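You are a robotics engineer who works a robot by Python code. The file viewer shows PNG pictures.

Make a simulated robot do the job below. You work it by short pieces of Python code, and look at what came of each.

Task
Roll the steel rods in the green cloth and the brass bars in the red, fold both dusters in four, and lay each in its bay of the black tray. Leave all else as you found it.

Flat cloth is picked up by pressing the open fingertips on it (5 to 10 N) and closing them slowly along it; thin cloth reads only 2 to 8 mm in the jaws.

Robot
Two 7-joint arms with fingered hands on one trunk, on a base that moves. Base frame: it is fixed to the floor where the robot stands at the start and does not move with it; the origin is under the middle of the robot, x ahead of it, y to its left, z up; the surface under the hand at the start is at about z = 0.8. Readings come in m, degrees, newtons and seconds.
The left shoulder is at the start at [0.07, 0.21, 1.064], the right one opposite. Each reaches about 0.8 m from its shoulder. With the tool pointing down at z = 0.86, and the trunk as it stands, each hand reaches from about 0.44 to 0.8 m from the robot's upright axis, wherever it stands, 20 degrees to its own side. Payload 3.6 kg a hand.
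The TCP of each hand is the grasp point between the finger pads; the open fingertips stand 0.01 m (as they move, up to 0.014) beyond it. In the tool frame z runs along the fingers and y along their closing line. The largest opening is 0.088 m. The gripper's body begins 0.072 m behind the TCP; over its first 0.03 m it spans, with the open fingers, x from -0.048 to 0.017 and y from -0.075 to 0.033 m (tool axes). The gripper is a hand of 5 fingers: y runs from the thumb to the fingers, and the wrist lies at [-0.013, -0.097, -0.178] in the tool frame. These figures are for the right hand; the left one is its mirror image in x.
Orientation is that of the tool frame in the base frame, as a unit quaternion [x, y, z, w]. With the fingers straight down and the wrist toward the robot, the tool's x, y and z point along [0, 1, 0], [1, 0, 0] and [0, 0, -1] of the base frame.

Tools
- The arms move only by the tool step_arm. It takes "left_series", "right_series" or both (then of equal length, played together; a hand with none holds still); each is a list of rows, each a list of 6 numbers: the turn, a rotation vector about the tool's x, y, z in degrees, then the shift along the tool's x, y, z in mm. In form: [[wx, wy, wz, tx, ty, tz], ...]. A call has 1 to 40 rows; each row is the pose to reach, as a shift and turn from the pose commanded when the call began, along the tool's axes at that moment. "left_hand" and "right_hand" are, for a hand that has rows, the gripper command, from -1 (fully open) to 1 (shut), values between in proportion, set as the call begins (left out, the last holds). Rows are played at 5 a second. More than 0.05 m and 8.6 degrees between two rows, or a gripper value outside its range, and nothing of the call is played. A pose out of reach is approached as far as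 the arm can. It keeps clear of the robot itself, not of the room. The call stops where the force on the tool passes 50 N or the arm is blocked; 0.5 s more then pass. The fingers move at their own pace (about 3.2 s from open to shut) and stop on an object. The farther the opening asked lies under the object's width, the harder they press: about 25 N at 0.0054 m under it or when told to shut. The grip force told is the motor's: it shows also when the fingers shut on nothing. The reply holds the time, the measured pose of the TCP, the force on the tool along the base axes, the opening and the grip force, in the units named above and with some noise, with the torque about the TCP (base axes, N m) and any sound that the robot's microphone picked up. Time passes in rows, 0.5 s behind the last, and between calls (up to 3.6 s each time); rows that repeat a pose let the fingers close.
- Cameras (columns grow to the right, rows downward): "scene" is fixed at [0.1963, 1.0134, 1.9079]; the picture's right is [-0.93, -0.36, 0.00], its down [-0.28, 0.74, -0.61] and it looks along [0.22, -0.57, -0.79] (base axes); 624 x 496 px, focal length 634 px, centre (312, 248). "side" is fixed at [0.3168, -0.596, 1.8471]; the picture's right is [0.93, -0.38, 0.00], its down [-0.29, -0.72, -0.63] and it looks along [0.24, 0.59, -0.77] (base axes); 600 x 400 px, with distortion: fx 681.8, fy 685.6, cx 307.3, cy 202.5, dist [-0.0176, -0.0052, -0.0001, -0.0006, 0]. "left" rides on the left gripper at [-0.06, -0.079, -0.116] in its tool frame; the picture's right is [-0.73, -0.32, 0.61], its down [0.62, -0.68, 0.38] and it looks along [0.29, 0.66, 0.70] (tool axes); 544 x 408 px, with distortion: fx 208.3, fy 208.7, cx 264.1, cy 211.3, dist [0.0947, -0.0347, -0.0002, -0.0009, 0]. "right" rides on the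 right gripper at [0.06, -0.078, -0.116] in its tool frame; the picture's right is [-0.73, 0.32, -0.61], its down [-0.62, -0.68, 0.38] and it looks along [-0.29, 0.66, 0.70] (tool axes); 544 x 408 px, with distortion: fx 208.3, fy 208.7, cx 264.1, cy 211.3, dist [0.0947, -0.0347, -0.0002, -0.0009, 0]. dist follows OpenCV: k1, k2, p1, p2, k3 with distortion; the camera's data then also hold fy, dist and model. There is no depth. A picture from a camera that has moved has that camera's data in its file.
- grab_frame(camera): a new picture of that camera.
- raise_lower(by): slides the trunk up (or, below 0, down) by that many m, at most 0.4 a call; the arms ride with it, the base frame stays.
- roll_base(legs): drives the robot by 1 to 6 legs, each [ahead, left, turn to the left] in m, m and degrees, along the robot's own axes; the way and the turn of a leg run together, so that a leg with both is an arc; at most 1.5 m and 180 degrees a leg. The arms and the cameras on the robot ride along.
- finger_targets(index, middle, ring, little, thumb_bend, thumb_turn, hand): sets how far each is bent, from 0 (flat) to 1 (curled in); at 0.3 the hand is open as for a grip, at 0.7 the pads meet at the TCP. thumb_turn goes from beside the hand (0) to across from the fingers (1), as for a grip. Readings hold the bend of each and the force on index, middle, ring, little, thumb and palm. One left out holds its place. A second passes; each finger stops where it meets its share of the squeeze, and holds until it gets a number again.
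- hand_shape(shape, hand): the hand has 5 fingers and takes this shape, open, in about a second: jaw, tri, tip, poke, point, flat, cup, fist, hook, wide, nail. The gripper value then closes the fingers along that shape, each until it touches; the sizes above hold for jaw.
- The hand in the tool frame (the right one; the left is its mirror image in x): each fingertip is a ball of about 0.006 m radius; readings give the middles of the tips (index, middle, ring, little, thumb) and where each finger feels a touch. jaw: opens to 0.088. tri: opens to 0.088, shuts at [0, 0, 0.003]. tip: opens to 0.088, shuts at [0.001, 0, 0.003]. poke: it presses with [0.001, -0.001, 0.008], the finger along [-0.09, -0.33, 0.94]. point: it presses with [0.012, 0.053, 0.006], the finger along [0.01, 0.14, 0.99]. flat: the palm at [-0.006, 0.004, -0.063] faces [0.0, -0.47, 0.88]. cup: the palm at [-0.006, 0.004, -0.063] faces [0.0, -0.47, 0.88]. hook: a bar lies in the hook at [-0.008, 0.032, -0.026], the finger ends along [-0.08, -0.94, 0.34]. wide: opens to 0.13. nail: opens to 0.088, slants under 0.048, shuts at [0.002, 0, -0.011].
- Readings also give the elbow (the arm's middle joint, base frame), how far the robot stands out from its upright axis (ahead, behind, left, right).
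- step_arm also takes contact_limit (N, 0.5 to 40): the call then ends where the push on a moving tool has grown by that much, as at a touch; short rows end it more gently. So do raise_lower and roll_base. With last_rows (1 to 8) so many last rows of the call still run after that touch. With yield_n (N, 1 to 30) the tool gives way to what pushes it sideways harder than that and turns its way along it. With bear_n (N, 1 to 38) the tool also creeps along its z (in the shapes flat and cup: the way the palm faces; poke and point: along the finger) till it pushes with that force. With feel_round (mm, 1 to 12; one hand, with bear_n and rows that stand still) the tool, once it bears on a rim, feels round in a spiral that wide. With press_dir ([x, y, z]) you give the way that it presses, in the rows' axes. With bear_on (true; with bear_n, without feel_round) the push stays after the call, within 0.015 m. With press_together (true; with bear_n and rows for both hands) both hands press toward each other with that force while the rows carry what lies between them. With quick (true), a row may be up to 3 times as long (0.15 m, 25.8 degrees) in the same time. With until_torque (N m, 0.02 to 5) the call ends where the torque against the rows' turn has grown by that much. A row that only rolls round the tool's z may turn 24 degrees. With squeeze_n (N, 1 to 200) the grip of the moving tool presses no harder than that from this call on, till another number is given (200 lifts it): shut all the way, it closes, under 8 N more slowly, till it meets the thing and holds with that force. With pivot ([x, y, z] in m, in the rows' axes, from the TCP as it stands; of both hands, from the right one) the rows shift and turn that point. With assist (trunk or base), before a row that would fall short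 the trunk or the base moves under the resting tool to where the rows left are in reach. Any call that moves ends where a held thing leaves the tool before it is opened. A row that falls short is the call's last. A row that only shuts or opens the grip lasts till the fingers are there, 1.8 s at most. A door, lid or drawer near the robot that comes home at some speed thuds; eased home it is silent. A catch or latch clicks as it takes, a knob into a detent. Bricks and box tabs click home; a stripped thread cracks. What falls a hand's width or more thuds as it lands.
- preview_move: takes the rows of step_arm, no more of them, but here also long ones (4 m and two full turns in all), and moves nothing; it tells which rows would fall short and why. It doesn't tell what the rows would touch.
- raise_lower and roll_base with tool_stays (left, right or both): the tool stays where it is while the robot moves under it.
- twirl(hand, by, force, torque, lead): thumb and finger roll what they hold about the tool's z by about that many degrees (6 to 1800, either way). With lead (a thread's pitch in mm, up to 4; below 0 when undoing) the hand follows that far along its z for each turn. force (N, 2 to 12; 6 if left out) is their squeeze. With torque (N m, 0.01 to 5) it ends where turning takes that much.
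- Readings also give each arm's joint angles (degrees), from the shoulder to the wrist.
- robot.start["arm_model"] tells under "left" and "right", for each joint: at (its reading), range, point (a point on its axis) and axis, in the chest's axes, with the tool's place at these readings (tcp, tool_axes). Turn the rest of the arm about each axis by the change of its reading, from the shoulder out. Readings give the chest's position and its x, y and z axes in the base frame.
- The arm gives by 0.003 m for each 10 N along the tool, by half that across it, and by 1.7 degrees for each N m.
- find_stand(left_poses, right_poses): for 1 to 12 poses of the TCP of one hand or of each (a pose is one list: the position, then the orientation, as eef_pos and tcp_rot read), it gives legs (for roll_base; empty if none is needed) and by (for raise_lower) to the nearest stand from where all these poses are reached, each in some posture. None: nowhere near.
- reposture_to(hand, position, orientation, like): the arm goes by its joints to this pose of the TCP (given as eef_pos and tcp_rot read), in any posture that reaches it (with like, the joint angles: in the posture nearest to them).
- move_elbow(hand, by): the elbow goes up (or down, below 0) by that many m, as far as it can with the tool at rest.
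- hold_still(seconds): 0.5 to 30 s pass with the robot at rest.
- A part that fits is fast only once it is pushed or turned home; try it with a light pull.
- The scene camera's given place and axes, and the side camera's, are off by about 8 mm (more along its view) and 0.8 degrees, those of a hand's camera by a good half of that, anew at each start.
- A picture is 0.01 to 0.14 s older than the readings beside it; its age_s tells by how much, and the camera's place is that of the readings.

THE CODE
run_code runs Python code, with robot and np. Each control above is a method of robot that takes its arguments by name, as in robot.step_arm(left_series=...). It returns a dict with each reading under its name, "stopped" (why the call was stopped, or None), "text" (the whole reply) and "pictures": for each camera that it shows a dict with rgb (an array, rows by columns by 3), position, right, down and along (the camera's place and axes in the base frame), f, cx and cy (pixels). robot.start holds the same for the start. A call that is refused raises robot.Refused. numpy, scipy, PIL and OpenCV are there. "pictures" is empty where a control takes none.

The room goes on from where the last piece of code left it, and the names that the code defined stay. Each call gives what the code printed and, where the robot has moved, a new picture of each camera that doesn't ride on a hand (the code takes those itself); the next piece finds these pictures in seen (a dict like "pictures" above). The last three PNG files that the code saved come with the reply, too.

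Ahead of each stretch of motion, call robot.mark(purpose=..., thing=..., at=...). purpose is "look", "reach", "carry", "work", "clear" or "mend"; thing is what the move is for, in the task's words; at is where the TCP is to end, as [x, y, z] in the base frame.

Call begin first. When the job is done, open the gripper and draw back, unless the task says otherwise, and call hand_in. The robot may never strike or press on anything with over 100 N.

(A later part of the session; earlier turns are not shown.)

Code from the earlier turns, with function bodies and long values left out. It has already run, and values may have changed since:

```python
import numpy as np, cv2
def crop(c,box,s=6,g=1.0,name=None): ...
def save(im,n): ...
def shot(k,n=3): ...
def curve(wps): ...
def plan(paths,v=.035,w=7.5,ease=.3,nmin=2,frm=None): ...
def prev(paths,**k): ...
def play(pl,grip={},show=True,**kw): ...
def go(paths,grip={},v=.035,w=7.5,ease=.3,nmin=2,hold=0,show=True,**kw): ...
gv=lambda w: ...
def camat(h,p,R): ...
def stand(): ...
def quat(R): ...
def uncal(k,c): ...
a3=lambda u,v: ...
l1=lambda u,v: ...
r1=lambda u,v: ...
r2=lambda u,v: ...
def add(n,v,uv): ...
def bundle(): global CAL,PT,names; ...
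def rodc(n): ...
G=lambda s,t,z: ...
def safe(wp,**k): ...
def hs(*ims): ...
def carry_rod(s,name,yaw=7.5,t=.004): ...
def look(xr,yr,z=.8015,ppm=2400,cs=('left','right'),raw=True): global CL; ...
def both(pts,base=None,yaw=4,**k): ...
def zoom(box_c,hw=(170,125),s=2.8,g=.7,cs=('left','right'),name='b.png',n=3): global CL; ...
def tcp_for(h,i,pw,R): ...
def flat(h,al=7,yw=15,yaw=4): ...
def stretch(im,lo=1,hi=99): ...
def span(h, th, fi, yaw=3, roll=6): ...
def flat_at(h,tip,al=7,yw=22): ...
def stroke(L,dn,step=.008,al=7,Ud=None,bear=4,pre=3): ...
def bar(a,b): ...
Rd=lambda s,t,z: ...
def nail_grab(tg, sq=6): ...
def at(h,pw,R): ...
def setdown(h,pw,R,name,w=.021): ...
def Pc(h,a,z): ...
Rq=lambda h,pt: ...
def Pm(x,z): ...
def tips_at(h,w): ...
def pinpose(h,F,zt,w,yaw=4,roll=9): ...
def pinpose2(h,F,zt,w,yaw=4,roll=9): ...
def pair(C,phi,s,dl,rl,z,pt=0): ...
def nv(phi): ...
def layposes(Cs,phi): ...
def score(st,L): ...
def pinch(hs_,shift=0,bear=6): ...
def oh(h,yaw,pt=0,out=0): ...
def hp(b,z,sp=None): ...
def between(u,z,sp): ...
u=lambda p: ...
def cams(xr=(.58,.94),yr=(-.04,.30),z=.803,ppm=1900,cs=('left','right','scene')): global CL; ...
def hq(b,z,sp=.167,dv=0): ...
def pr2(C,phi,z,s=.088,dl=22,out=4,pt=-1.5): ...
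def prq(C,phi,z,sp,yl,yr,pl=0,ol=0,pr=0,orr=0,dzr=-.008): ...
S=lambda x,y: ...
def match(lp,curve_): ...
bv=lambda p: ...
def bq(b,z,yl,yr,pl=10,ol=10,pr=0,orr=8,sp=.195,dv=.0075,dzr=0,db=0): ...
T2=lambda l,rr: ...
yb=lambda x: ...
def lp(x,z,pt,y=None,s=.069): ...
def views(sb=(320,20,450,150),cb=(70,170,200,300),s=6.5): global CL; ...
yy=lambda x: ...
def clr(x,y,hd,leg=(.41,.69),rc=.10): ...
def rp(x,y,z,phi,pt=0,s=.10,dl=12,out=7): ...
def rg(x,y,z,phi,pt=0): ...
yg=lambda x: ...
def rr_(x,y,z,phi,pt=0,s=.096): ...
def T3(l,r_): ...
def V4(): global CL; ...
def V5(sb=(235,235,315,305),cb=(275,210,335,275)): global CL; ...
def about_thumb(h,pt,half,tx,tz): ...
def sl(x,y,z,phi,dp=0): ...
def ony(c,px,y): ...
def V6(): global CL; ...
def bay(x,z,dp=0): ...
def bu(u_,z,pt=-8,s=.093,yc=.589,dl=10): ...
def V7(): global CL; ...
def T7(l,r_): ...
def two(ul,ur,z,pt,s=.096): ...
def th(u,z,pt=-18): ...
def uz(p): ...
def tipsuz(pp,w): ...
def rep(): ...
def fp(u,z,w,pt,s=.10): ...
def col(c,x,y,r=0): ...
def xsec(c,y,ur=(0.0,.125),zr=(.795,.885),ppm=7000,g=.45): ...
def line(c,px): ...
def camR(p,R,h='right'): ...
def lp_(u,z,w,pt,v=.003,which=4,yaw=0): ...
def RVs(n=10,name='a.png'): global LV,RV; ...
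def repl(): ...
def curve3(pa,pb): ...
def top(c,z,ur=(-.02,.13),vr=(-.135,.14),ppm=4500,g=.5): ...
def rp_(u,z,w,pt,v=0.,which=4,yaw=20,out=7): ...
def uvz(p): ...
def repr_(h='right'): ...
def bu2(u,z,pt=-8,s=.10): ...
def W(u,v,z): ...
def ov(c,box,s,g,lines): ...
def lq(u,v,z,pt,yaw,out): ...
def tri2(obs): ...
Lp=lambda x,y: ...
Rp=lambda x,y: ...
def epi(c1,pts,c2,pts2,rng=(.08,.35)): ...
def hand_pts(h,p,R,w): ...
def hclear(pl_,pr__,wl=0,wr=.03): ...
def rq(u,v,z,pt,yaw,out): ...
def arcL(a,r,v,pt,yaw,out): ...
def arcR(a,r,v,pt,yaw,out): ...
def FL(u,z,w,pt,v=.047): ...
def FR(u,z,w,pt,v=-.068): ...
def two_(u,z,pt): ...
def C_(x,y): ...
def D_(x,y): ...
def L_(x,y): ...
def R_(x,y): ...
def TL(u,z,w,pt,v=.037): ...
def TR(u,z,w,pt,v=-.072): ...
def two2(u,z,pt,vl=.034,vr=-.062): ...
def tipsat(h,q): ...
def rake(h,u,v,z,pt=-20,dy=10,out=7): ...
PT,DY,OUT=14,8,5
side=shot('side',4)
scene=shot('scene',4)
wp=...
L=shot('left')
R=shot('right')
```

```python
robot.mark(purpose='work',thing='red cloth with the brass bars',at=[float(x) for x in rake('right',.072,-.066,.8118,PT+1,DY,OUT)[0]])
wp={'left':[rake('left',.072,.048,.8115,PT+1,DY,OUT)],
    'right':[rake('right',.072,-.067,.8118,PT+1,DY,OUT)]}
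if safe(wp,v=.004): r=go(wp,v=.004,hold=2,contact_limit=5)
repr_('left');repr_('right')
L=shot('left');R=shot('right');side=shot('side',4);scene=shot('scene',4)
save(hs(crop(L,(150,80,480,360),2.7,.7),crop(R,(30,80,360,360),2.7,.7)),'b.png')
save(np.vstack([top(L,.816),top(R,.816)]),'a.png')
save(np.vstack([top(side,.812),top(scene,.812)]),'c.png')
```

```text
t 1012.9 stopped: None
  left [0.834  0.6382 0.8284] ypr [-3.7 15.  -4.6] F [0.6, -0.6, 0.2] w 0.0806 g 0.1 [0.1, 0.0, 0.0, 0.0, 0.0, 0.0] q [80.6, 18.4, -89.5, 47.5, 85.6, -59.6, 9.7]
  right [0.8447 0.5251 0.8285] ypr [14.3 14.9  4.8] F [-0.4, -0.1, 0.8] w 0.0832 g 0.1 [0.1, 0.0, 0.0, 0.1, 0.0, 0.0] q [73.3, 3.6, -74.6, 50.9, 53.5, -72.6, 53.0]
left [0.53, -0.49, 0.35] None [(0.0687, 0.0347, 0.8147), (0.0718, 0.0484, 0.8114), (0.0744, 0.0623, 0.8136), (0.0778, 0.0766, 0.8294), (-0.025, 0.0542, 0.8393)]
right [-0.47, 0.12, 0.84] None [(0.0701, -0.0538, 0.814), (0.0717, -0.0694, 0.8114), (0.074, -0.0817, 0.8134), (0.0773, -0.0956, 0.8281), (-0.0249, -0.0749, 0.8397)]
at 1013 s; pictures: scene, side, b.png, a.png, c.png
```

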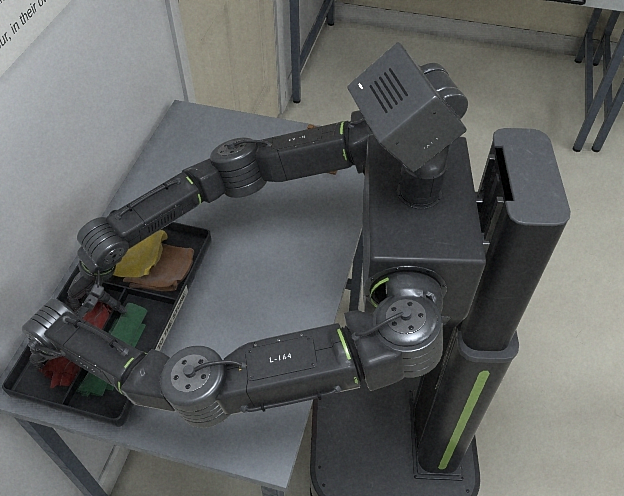

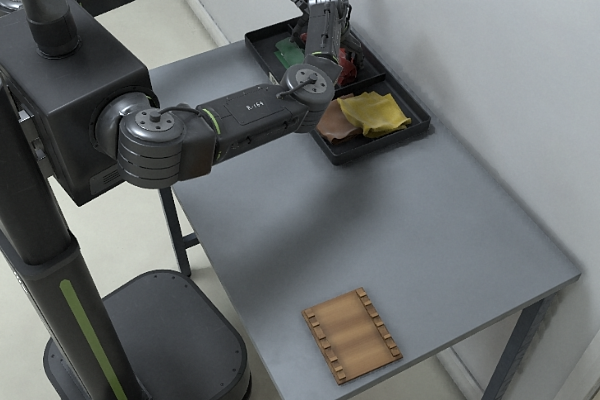

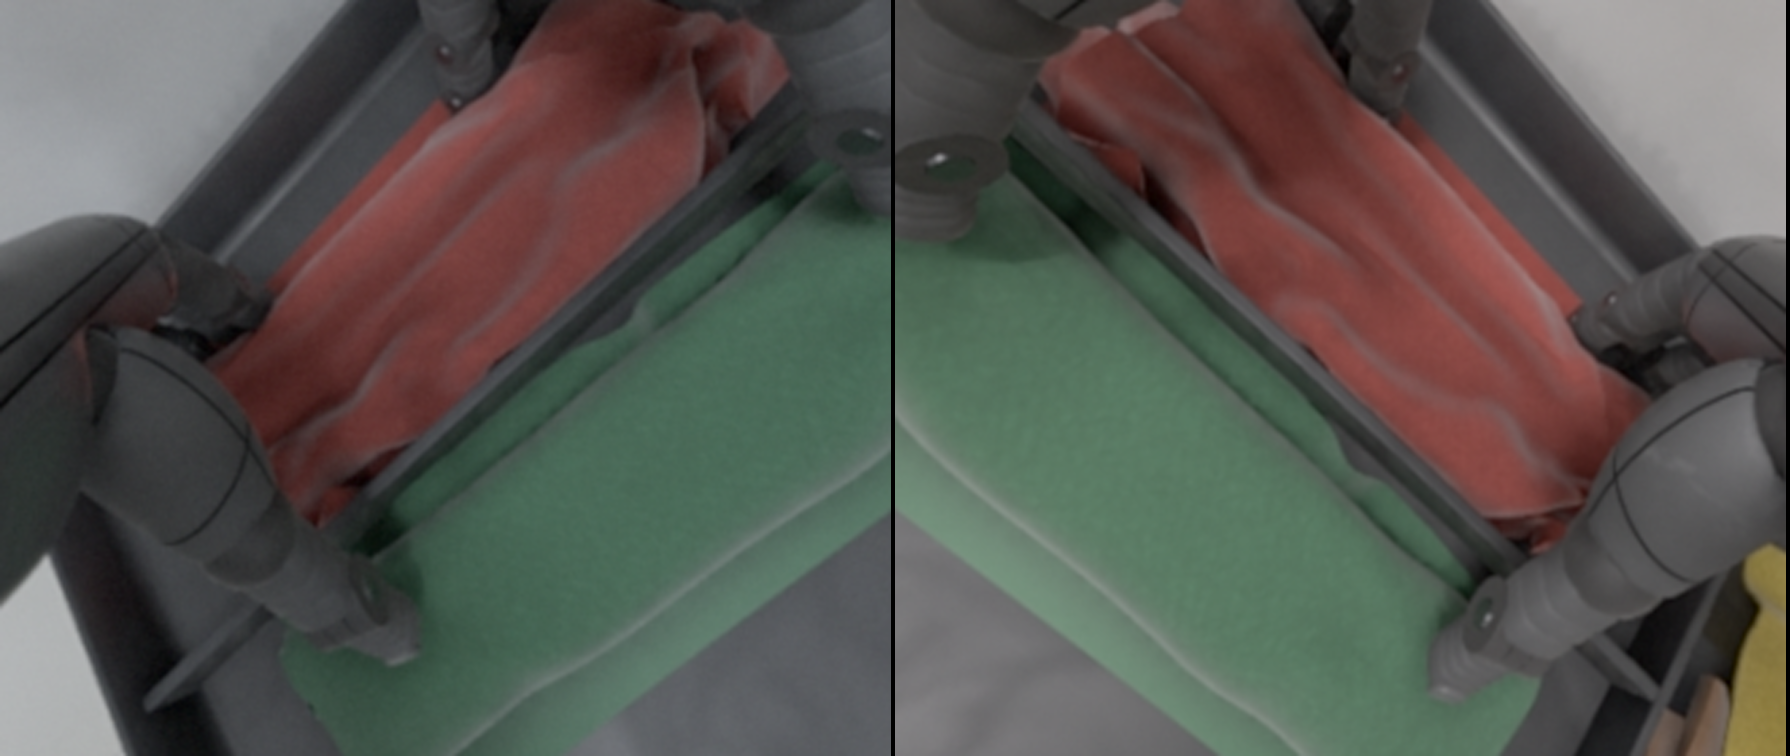

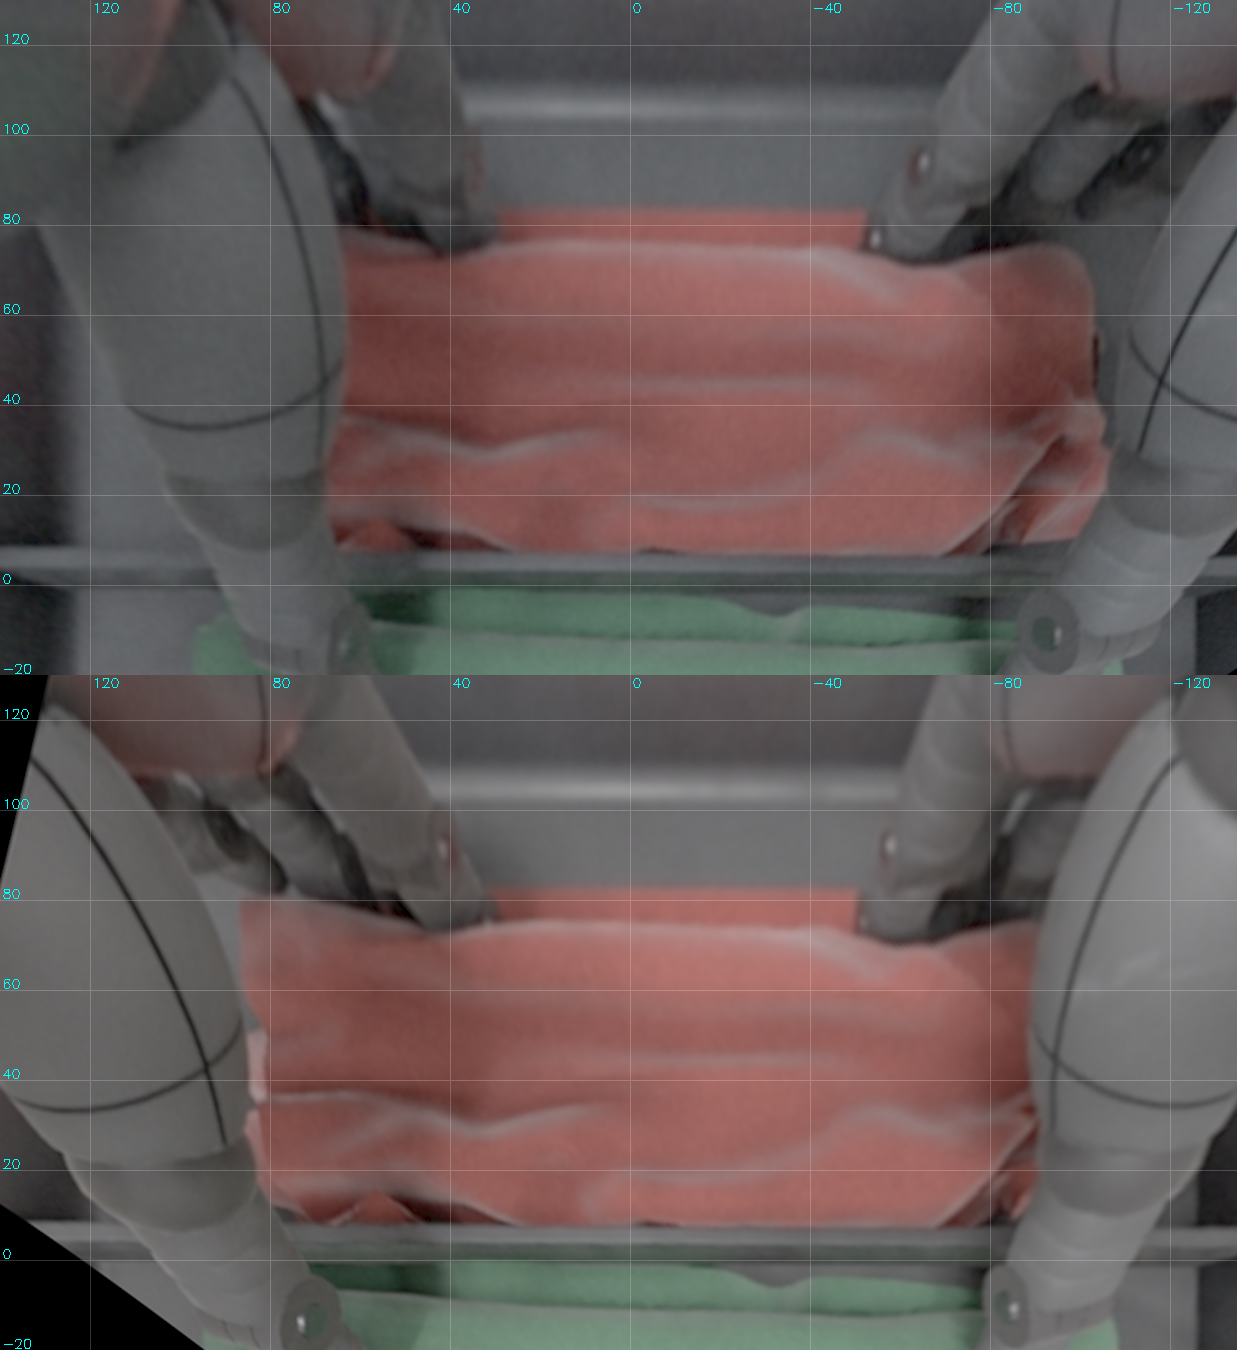

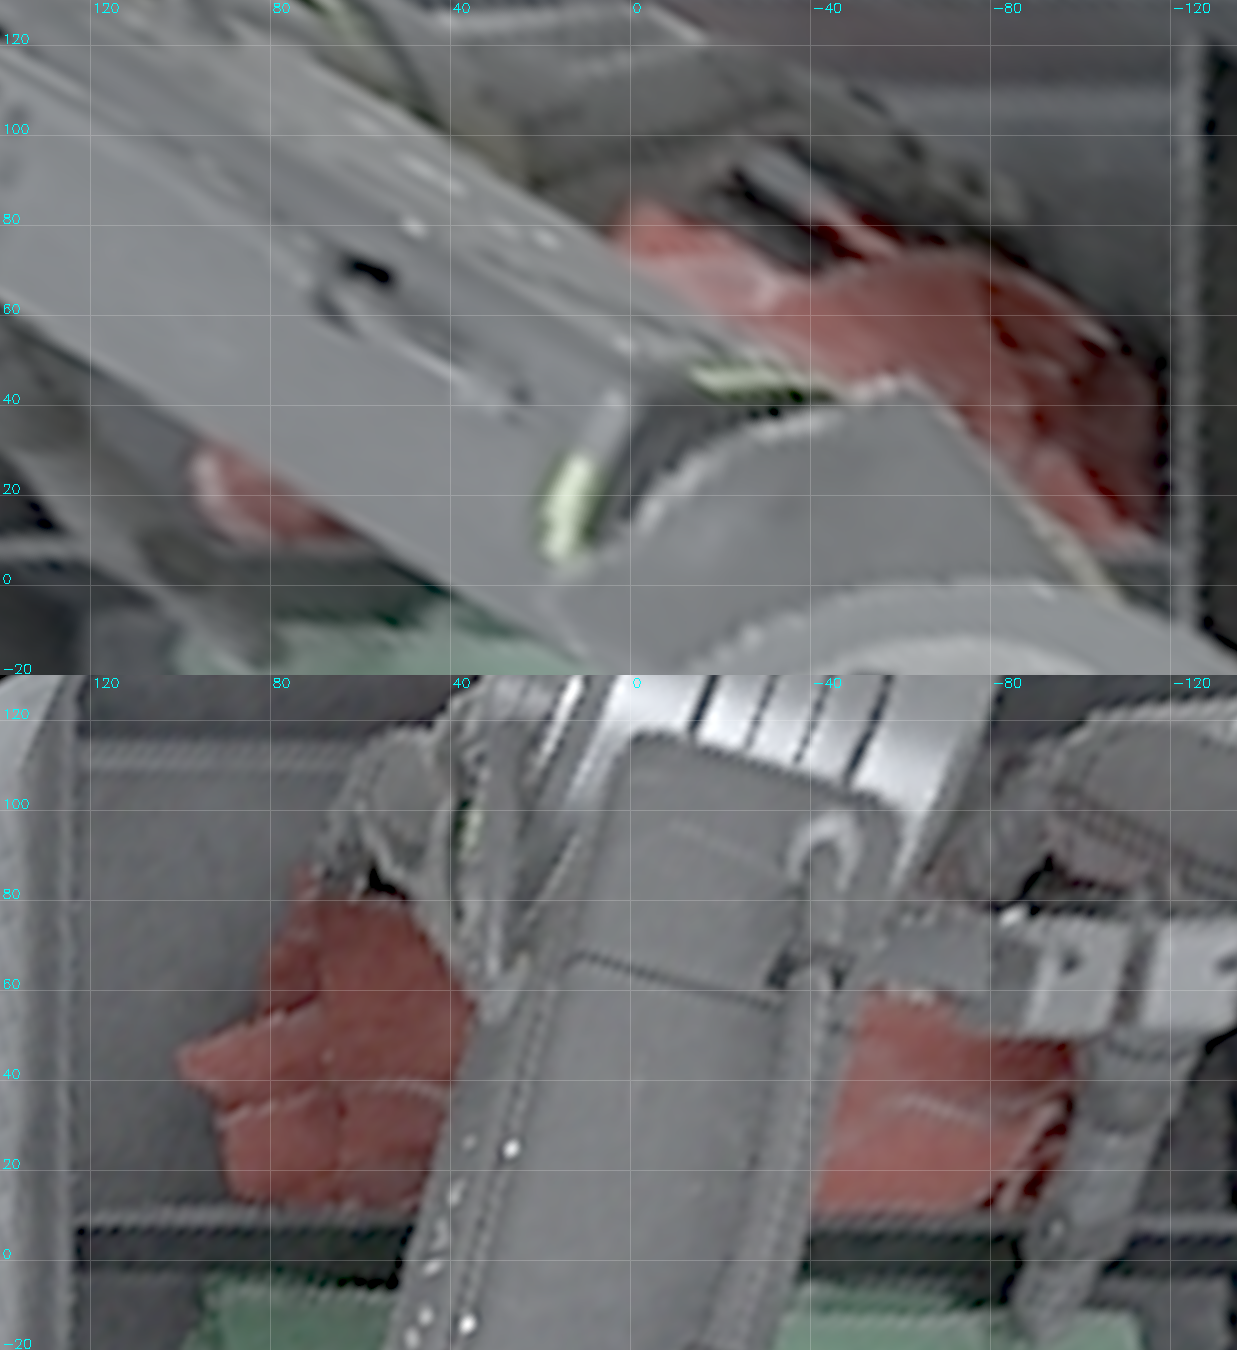

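```python
robot.mark(purpose='work',thing='red cloth with the brass bars',at=[float(x) for x in rake('right',.062,-.067,.8118,PT+2,DY,OUT)[0]])
wp={'left':[rake('left',.0615,.048,.8115,PT+2,DY,OUT)],
    'right':[rake('right',.0615,-.067,.8118,PT+2,DY,OUT)]}
if safe(wp,v=.003): r=go(wp,v=.003,hold=2,contact_limit=4)
repr_('left');repr_('right')
L=shot('left');R=shot('right');side=shot('side',4);scene=shot('scene',4)
save(hs(crop(L,(150,50,480,330),2.7,.7),crop(R,(30,50,360,330),2.7,.7)),'b.png')
save(np.vstack([top(L,.816),top(R,.816)]),'a.png')
save(np.vstack([top(side,.812),top(scene,.812)]),'c.png')
```

```text
t 1014.8 stopped: None
  left [0.8246 0.6372 0.8291] ypr [-4.3 16.1 -5.2] F [0.7, 0.4, 0.8] w 0.0804 g 0.0 [0.2, 0.0, 0.0, 0.0, 0.1, 0.0] q [82.0, 20.2, -92.2, 50.7, 88.3, -59.8, 10.7]
  right [0.8353 0.5247 0.8292] ypr [15.1 15.9  5.5] F [1.3, 0.6, 0.5] w 0.0815 g 0.0 [0.1, 0.0, 0.0, 0.0, 0.0, 0.0] q [75.3, 5.4, -79.3, 54.0, 58.7, -71.8, 55.3]
left [0.82, 0.17, 0.55] None [(0.0589, 0.0341, 0.8146), (0.0619, 0.0477, 0.8111), (0.0647, 0.0616, 0.8132), (0.0686, 0.076, 0.8288), (-0.0341, 0.0546, 0.841)]
right [1.12, 0.57, 0.51] None [(0.0593, -0.0528, 0.8139), (0.0621, -0.0668, 0.8123), (0.0644, -0.0806, 0.8129), (0.0693, -0.095, 0.8281), (-0.0339, -0.075, 0.8413)]
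at 1015 s; pictures: scene, side, b.png, a.png, c.png
```

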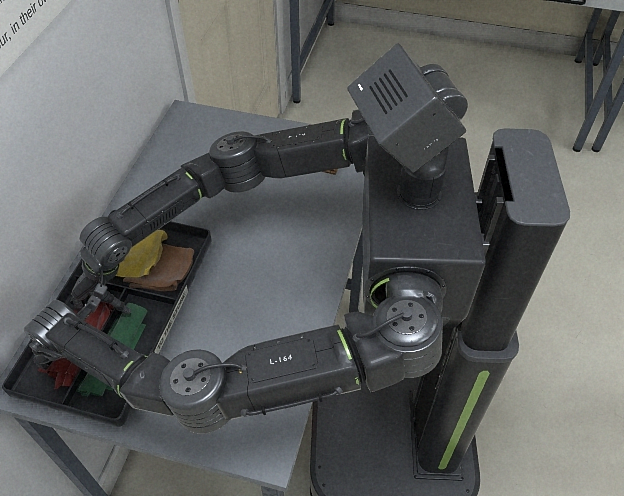

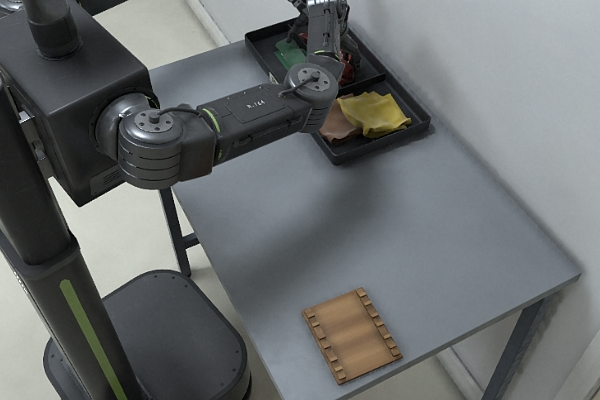

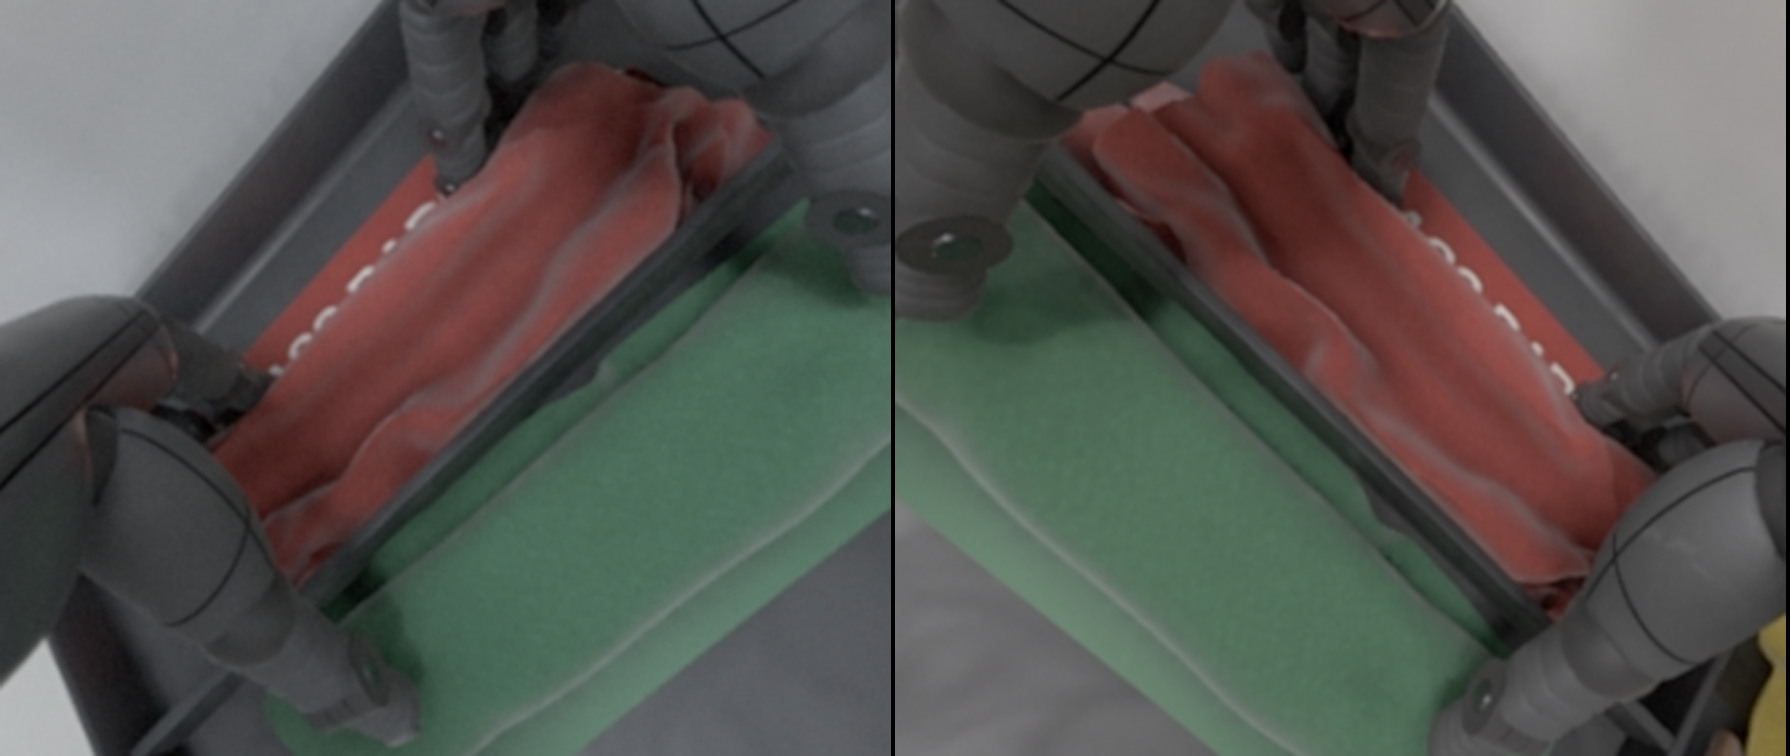

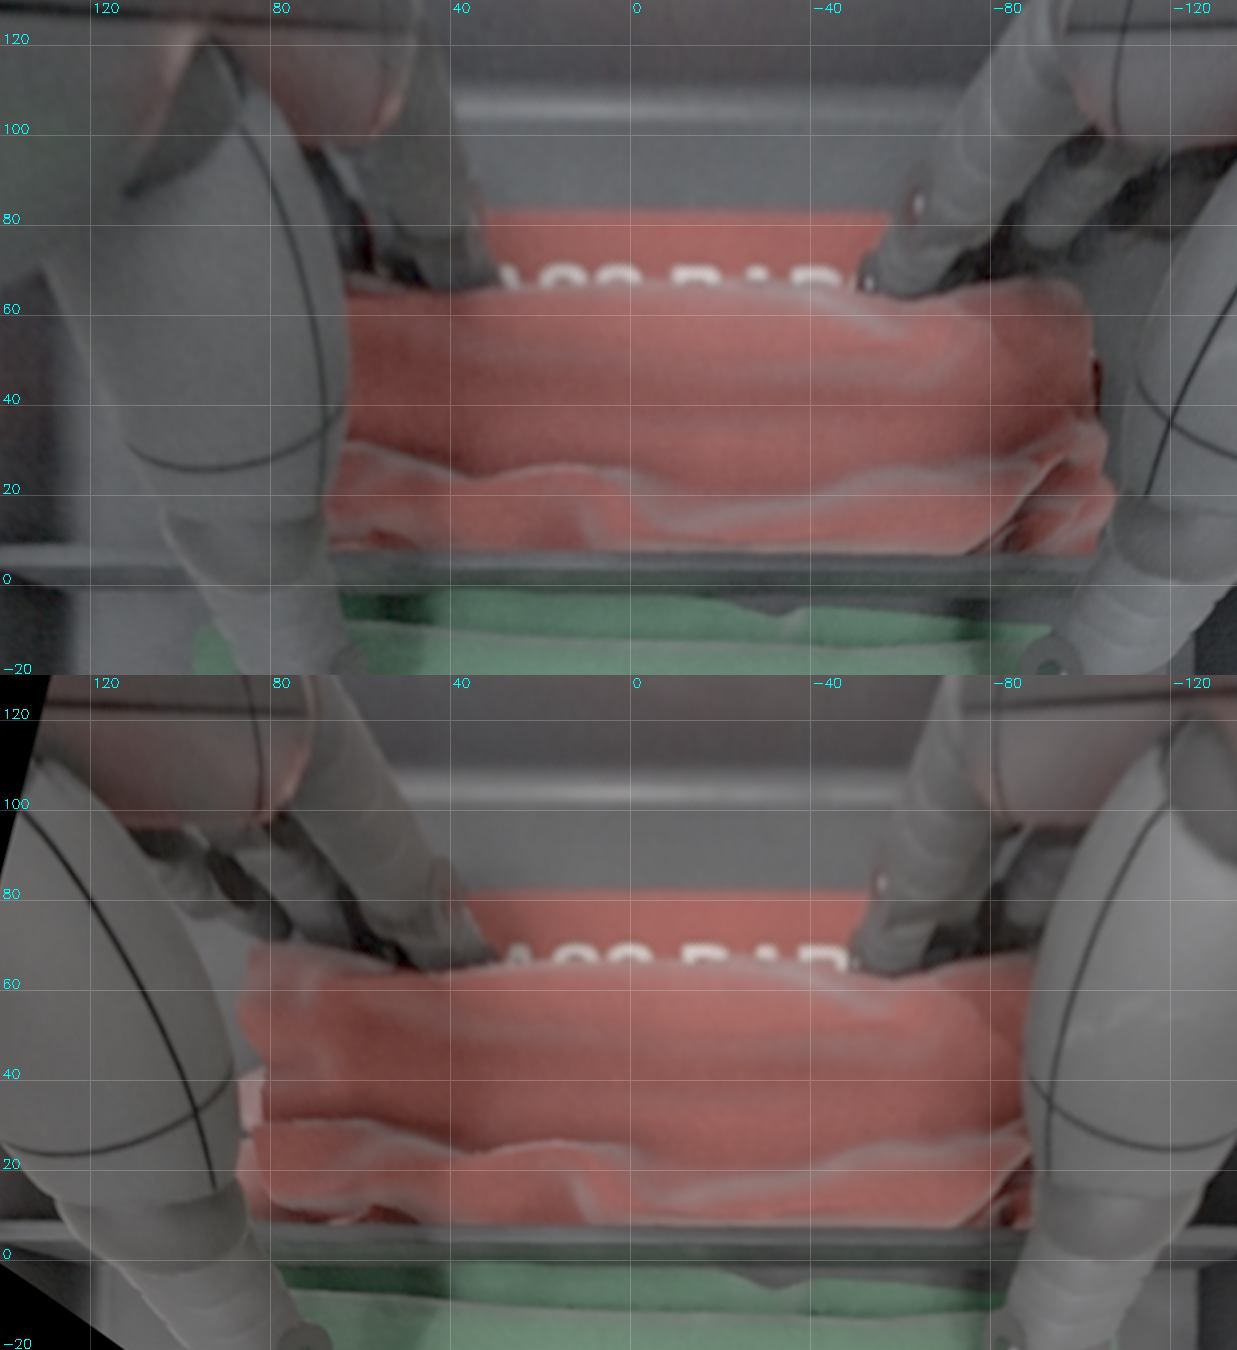

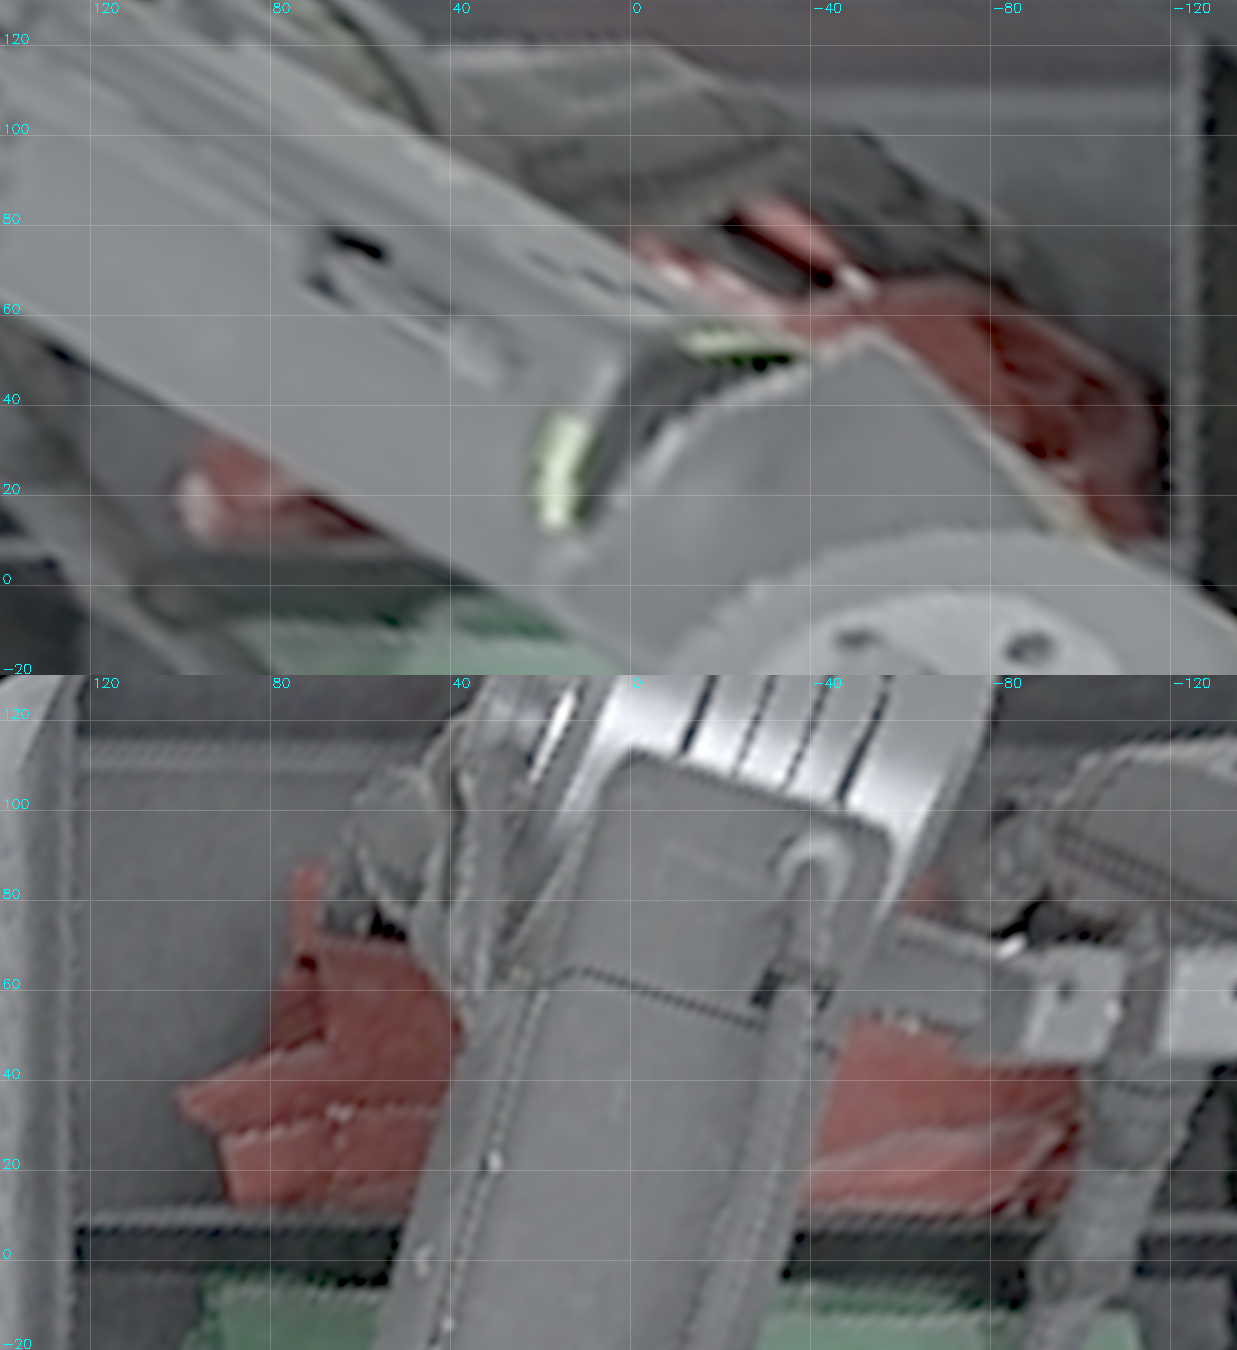

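```python
robot.mark(purpose='clear',thing='red roll',at=[float(x) for x in W(.05,-.17,.885)])
wp={'left':[rake('left',.067,.049,.820,PT+2,DY,OUT),rake('left',.073,.052,.86,PT,DY,OUT)],
    'right':[rake('right',.067,-.068,.820,PT+2,DY,OUT),rake('right',.073,-.071,.86,PT,DY,OUT)]}
if safe(wp,v=.007): r=go(wp,v=.007,show=False)
wp={'left':[lq(.035,.09,.90,-3,-15,3),lq(.045,.145,.895,-25,-34,0)],
    'right':[rq(.04,-.11,.90,-3,30,3),rq(.062,-.17,.892,-25,53,0)]}
for h in wp: print(h,[tipsat(h,q) for q in wp[h]])
if safe(wp,v=.02,w=6): r=go(wp,v=.02,w=6,contact_limit=None) if False else go(wp,v=.02,w=6)
L=shot('left');R=shot('right');side=shot('side',4);scene=shot('scene',4)
save(hs(crop(side,(235,0,445,175),4.4,.75),crop(scene,(0,200,220,430),3.4,.75)),'a.png')
save(hs(crop(L,(280,60,460,280),4.5,.65),crop(R,(70,40,250,260),4.5,.65)),'b.png')
save(np.vstack([top(side,.815),top(scene,.815)]),'c.png')
```

```text
left [[(0.0793, 0.0683, 0.9008), (0.0851, 0.081, 0.8992), (0.0898, 0.0943, 0.9014), (0.092, 0.1083, 0.9166), (-0.0118, 0.1071, 0.8964)], [(0.0769, 0.1125, 0.9139), (0.0867, 0.1225, 0.9134), (0.0946, 0.1341, 0.9161), (0.0962, 0.1496, 0.9298), (0.0103, 0.1734, 0.873)]]
right [[(0.0825, -0.085, 0.9008), (0.0893, -0.0972, 0.8992), (0.095, -0.1101, 0.9014), (0.0982, -0.1239, 0.9166), (-0.0054, -0.1307, 0.8964)], [(0.0888, -0.1332, 0.9109), (0.1, -0.1416, 0.9104), (0.1095, -0.152, 0.9131), (0.1134, -0.1671, 0.9268), (0.0318, -0.2032, 0.87)]]
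t 1021.3 stopped: None
  left [0.8469 0.7376 0.895 ] ypr [-33.9 -24.7   0.2] F [1.2, -0.7, 0.5] w 0.0809 g 0.1 [0.1, 0.1, 0.1, 0.0, 0.0, 0.0] q [68.5, 33.5, -59.4, 46.0, 116.9, -50.5, -64.0]
  right [0.8927 0.426  0.8915] ypr [ 52.8 -25.1  -0.3] F [-0.6, -1.0, -0.7] w 0.0812 g 0.0 [0.0, 0.0, 0.0, 0.0, 0.1, 0.1] q [77.5, 41.5, -90.0, 87.7, 51.4, -22.3, 33.0]
at 1022 s; pictures: scene, side, a.png, b.png, c.png
```

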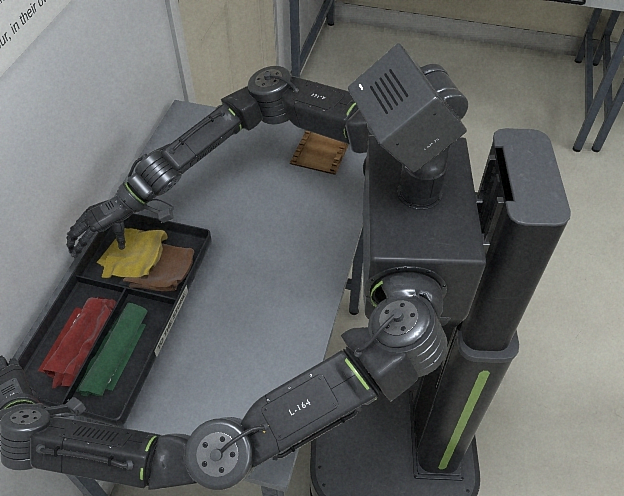

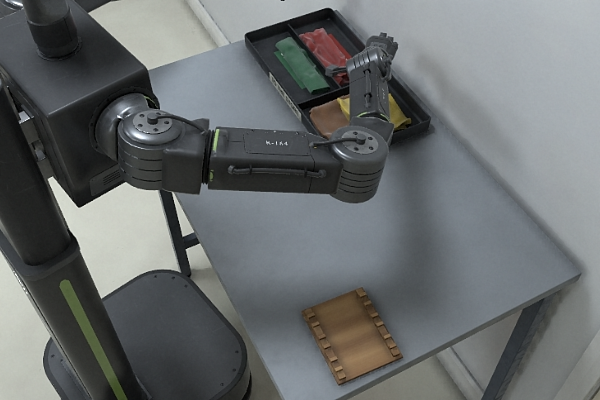

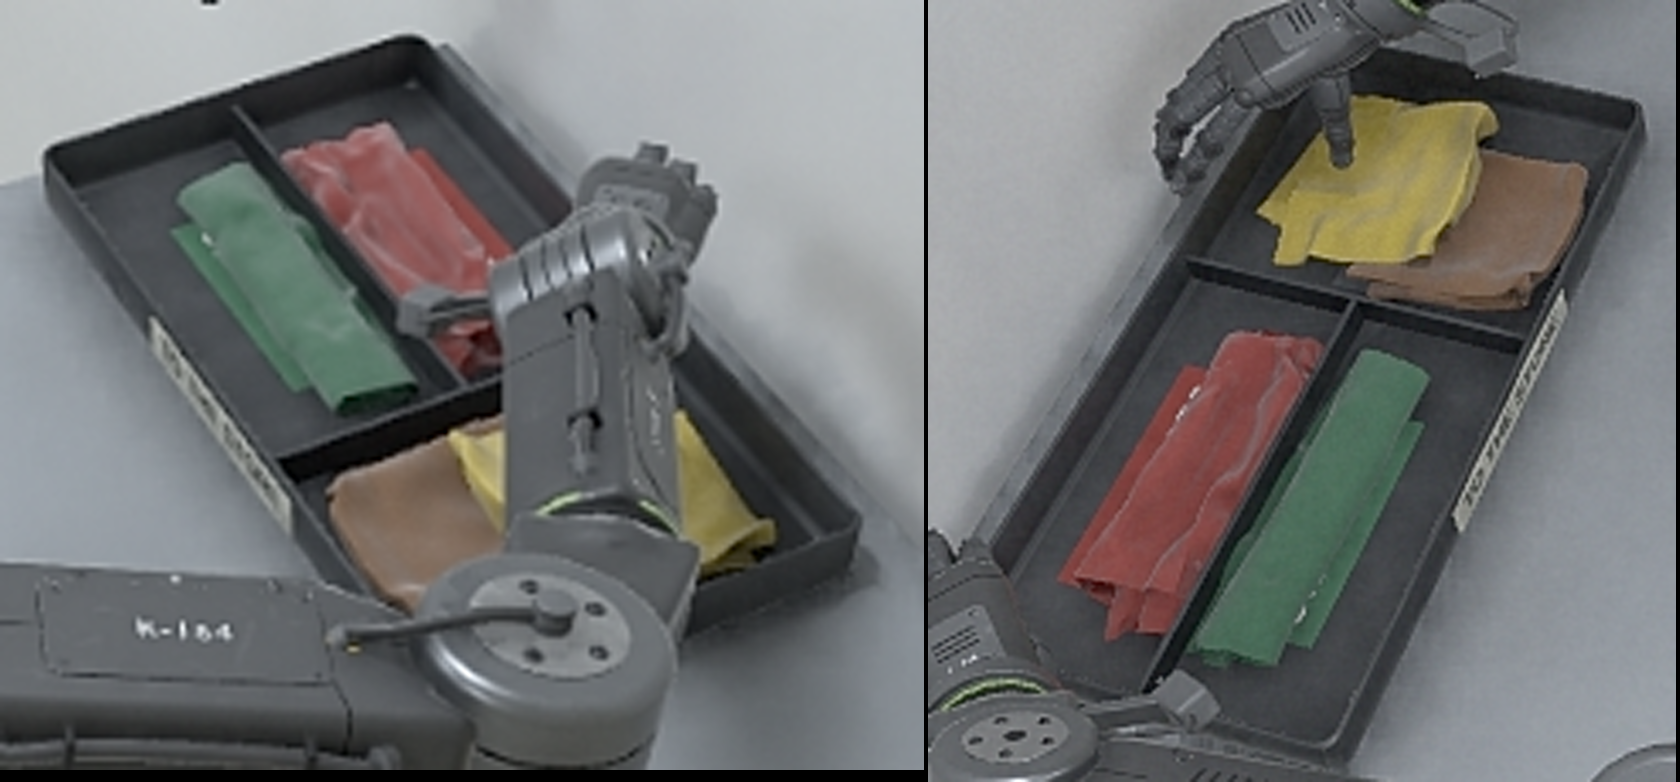

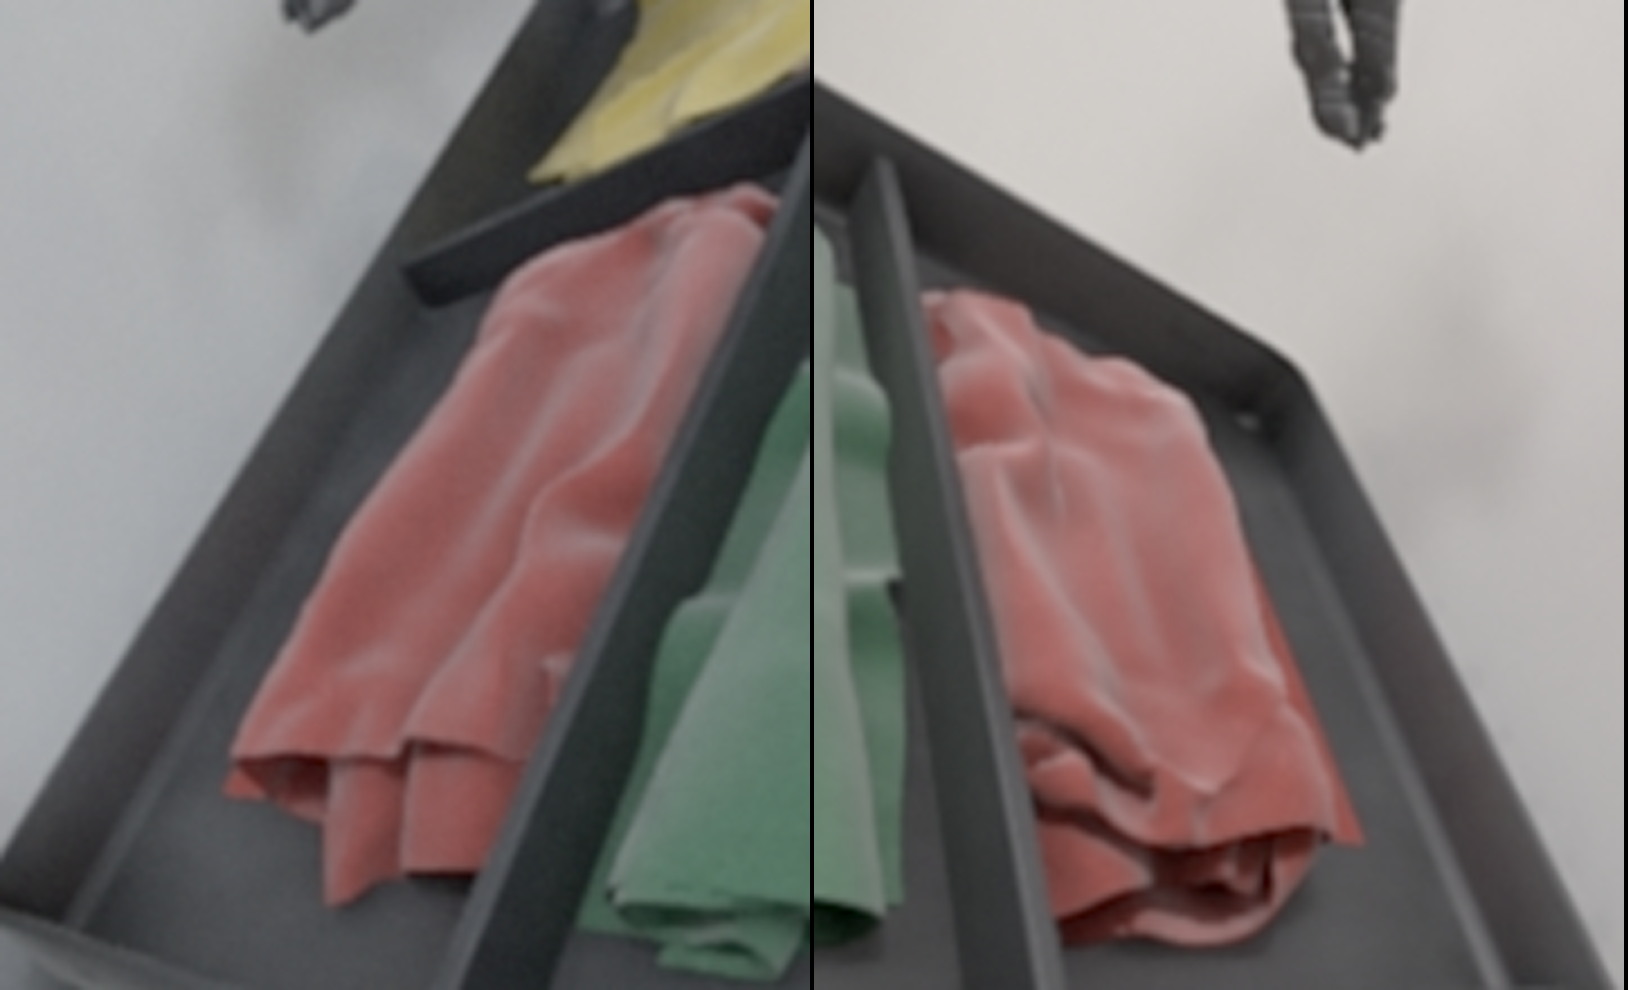

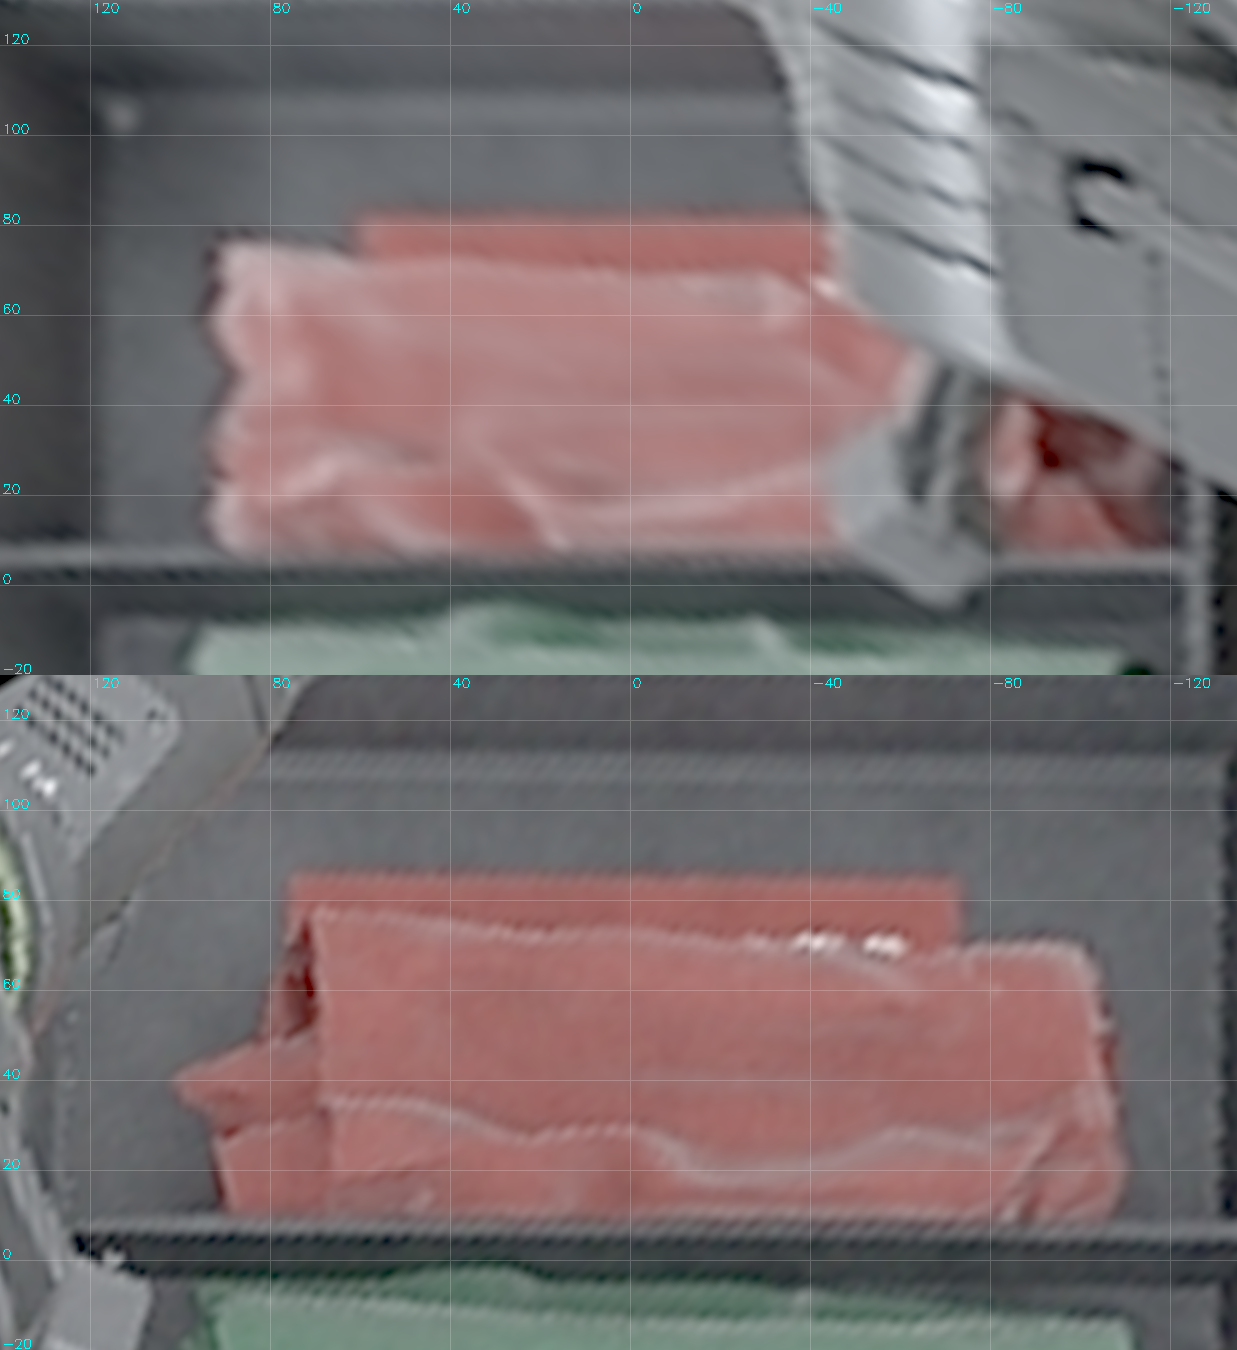

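```python
wp={'left':[lq(-.03,.16,.945,-25,-22,0),lq(-.16,.16,.98,-25,0,0)],
    'right':[rq(-.01,-.22,.945,-25,42,0),rq(-.16,-.30,.98,-25,22,0)]}
robot.mark(purpose='clear',thing='black tray',at=[float(x) for x in wp['right'][-1][0]])
if safe(wp,v=.03,w=6): r=go(wp,v=.03,w=6)
L=shot('left');R=shot('right');side=shot('side',5);scene=shot('scene',5)
save(hs(crop(side,(235,0,445,175),4.4,.75),crop(scene,(0,200,220,430),3.4,.75)),'a.png')
save(hs(crop(L,(0,0,544,408),1.7,.7),crop(R,(0,0,544,408),1.7,.7)),'b.png')
save(np.vstack([top(side,.812,(-.135,.135),(-.33,.14),2800),top(scene,.812,(-.135,.135),(-.33,.14),2800)]),'c.png')
```

```text
PREVIEW 12 right hand would fall short: row 9, 10, 11, 12 (row 9: joint 4 at its end (1 is at the shoulder); short by 0.004 m and 0.0 degrees; the last pose is in reach with the trunk moved by 0.15 m; with assist the robot looks for a place from which the rows are in reach)
left fingertips at the last pose, as now bent (base frame): [[0.686, 0.729, 0.999], [0.687, 0.743, 0.998], [0.687, 0.757, 1.001], [0.677, 0.77, 1.014], [0.596, 0.734, 0.957]]
right fingertips at the last pose, as now bent (base frame): [[0.724, 0.296, 0.999], [0.731, 0.284, 0.999], [0.735, 0.27, 1.001], [0.731, 0.255, 1.015], [0.643, 0.257, 0.958]]
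at 1022 s; pictures: scene, side, a.png, b.png, c.png
```

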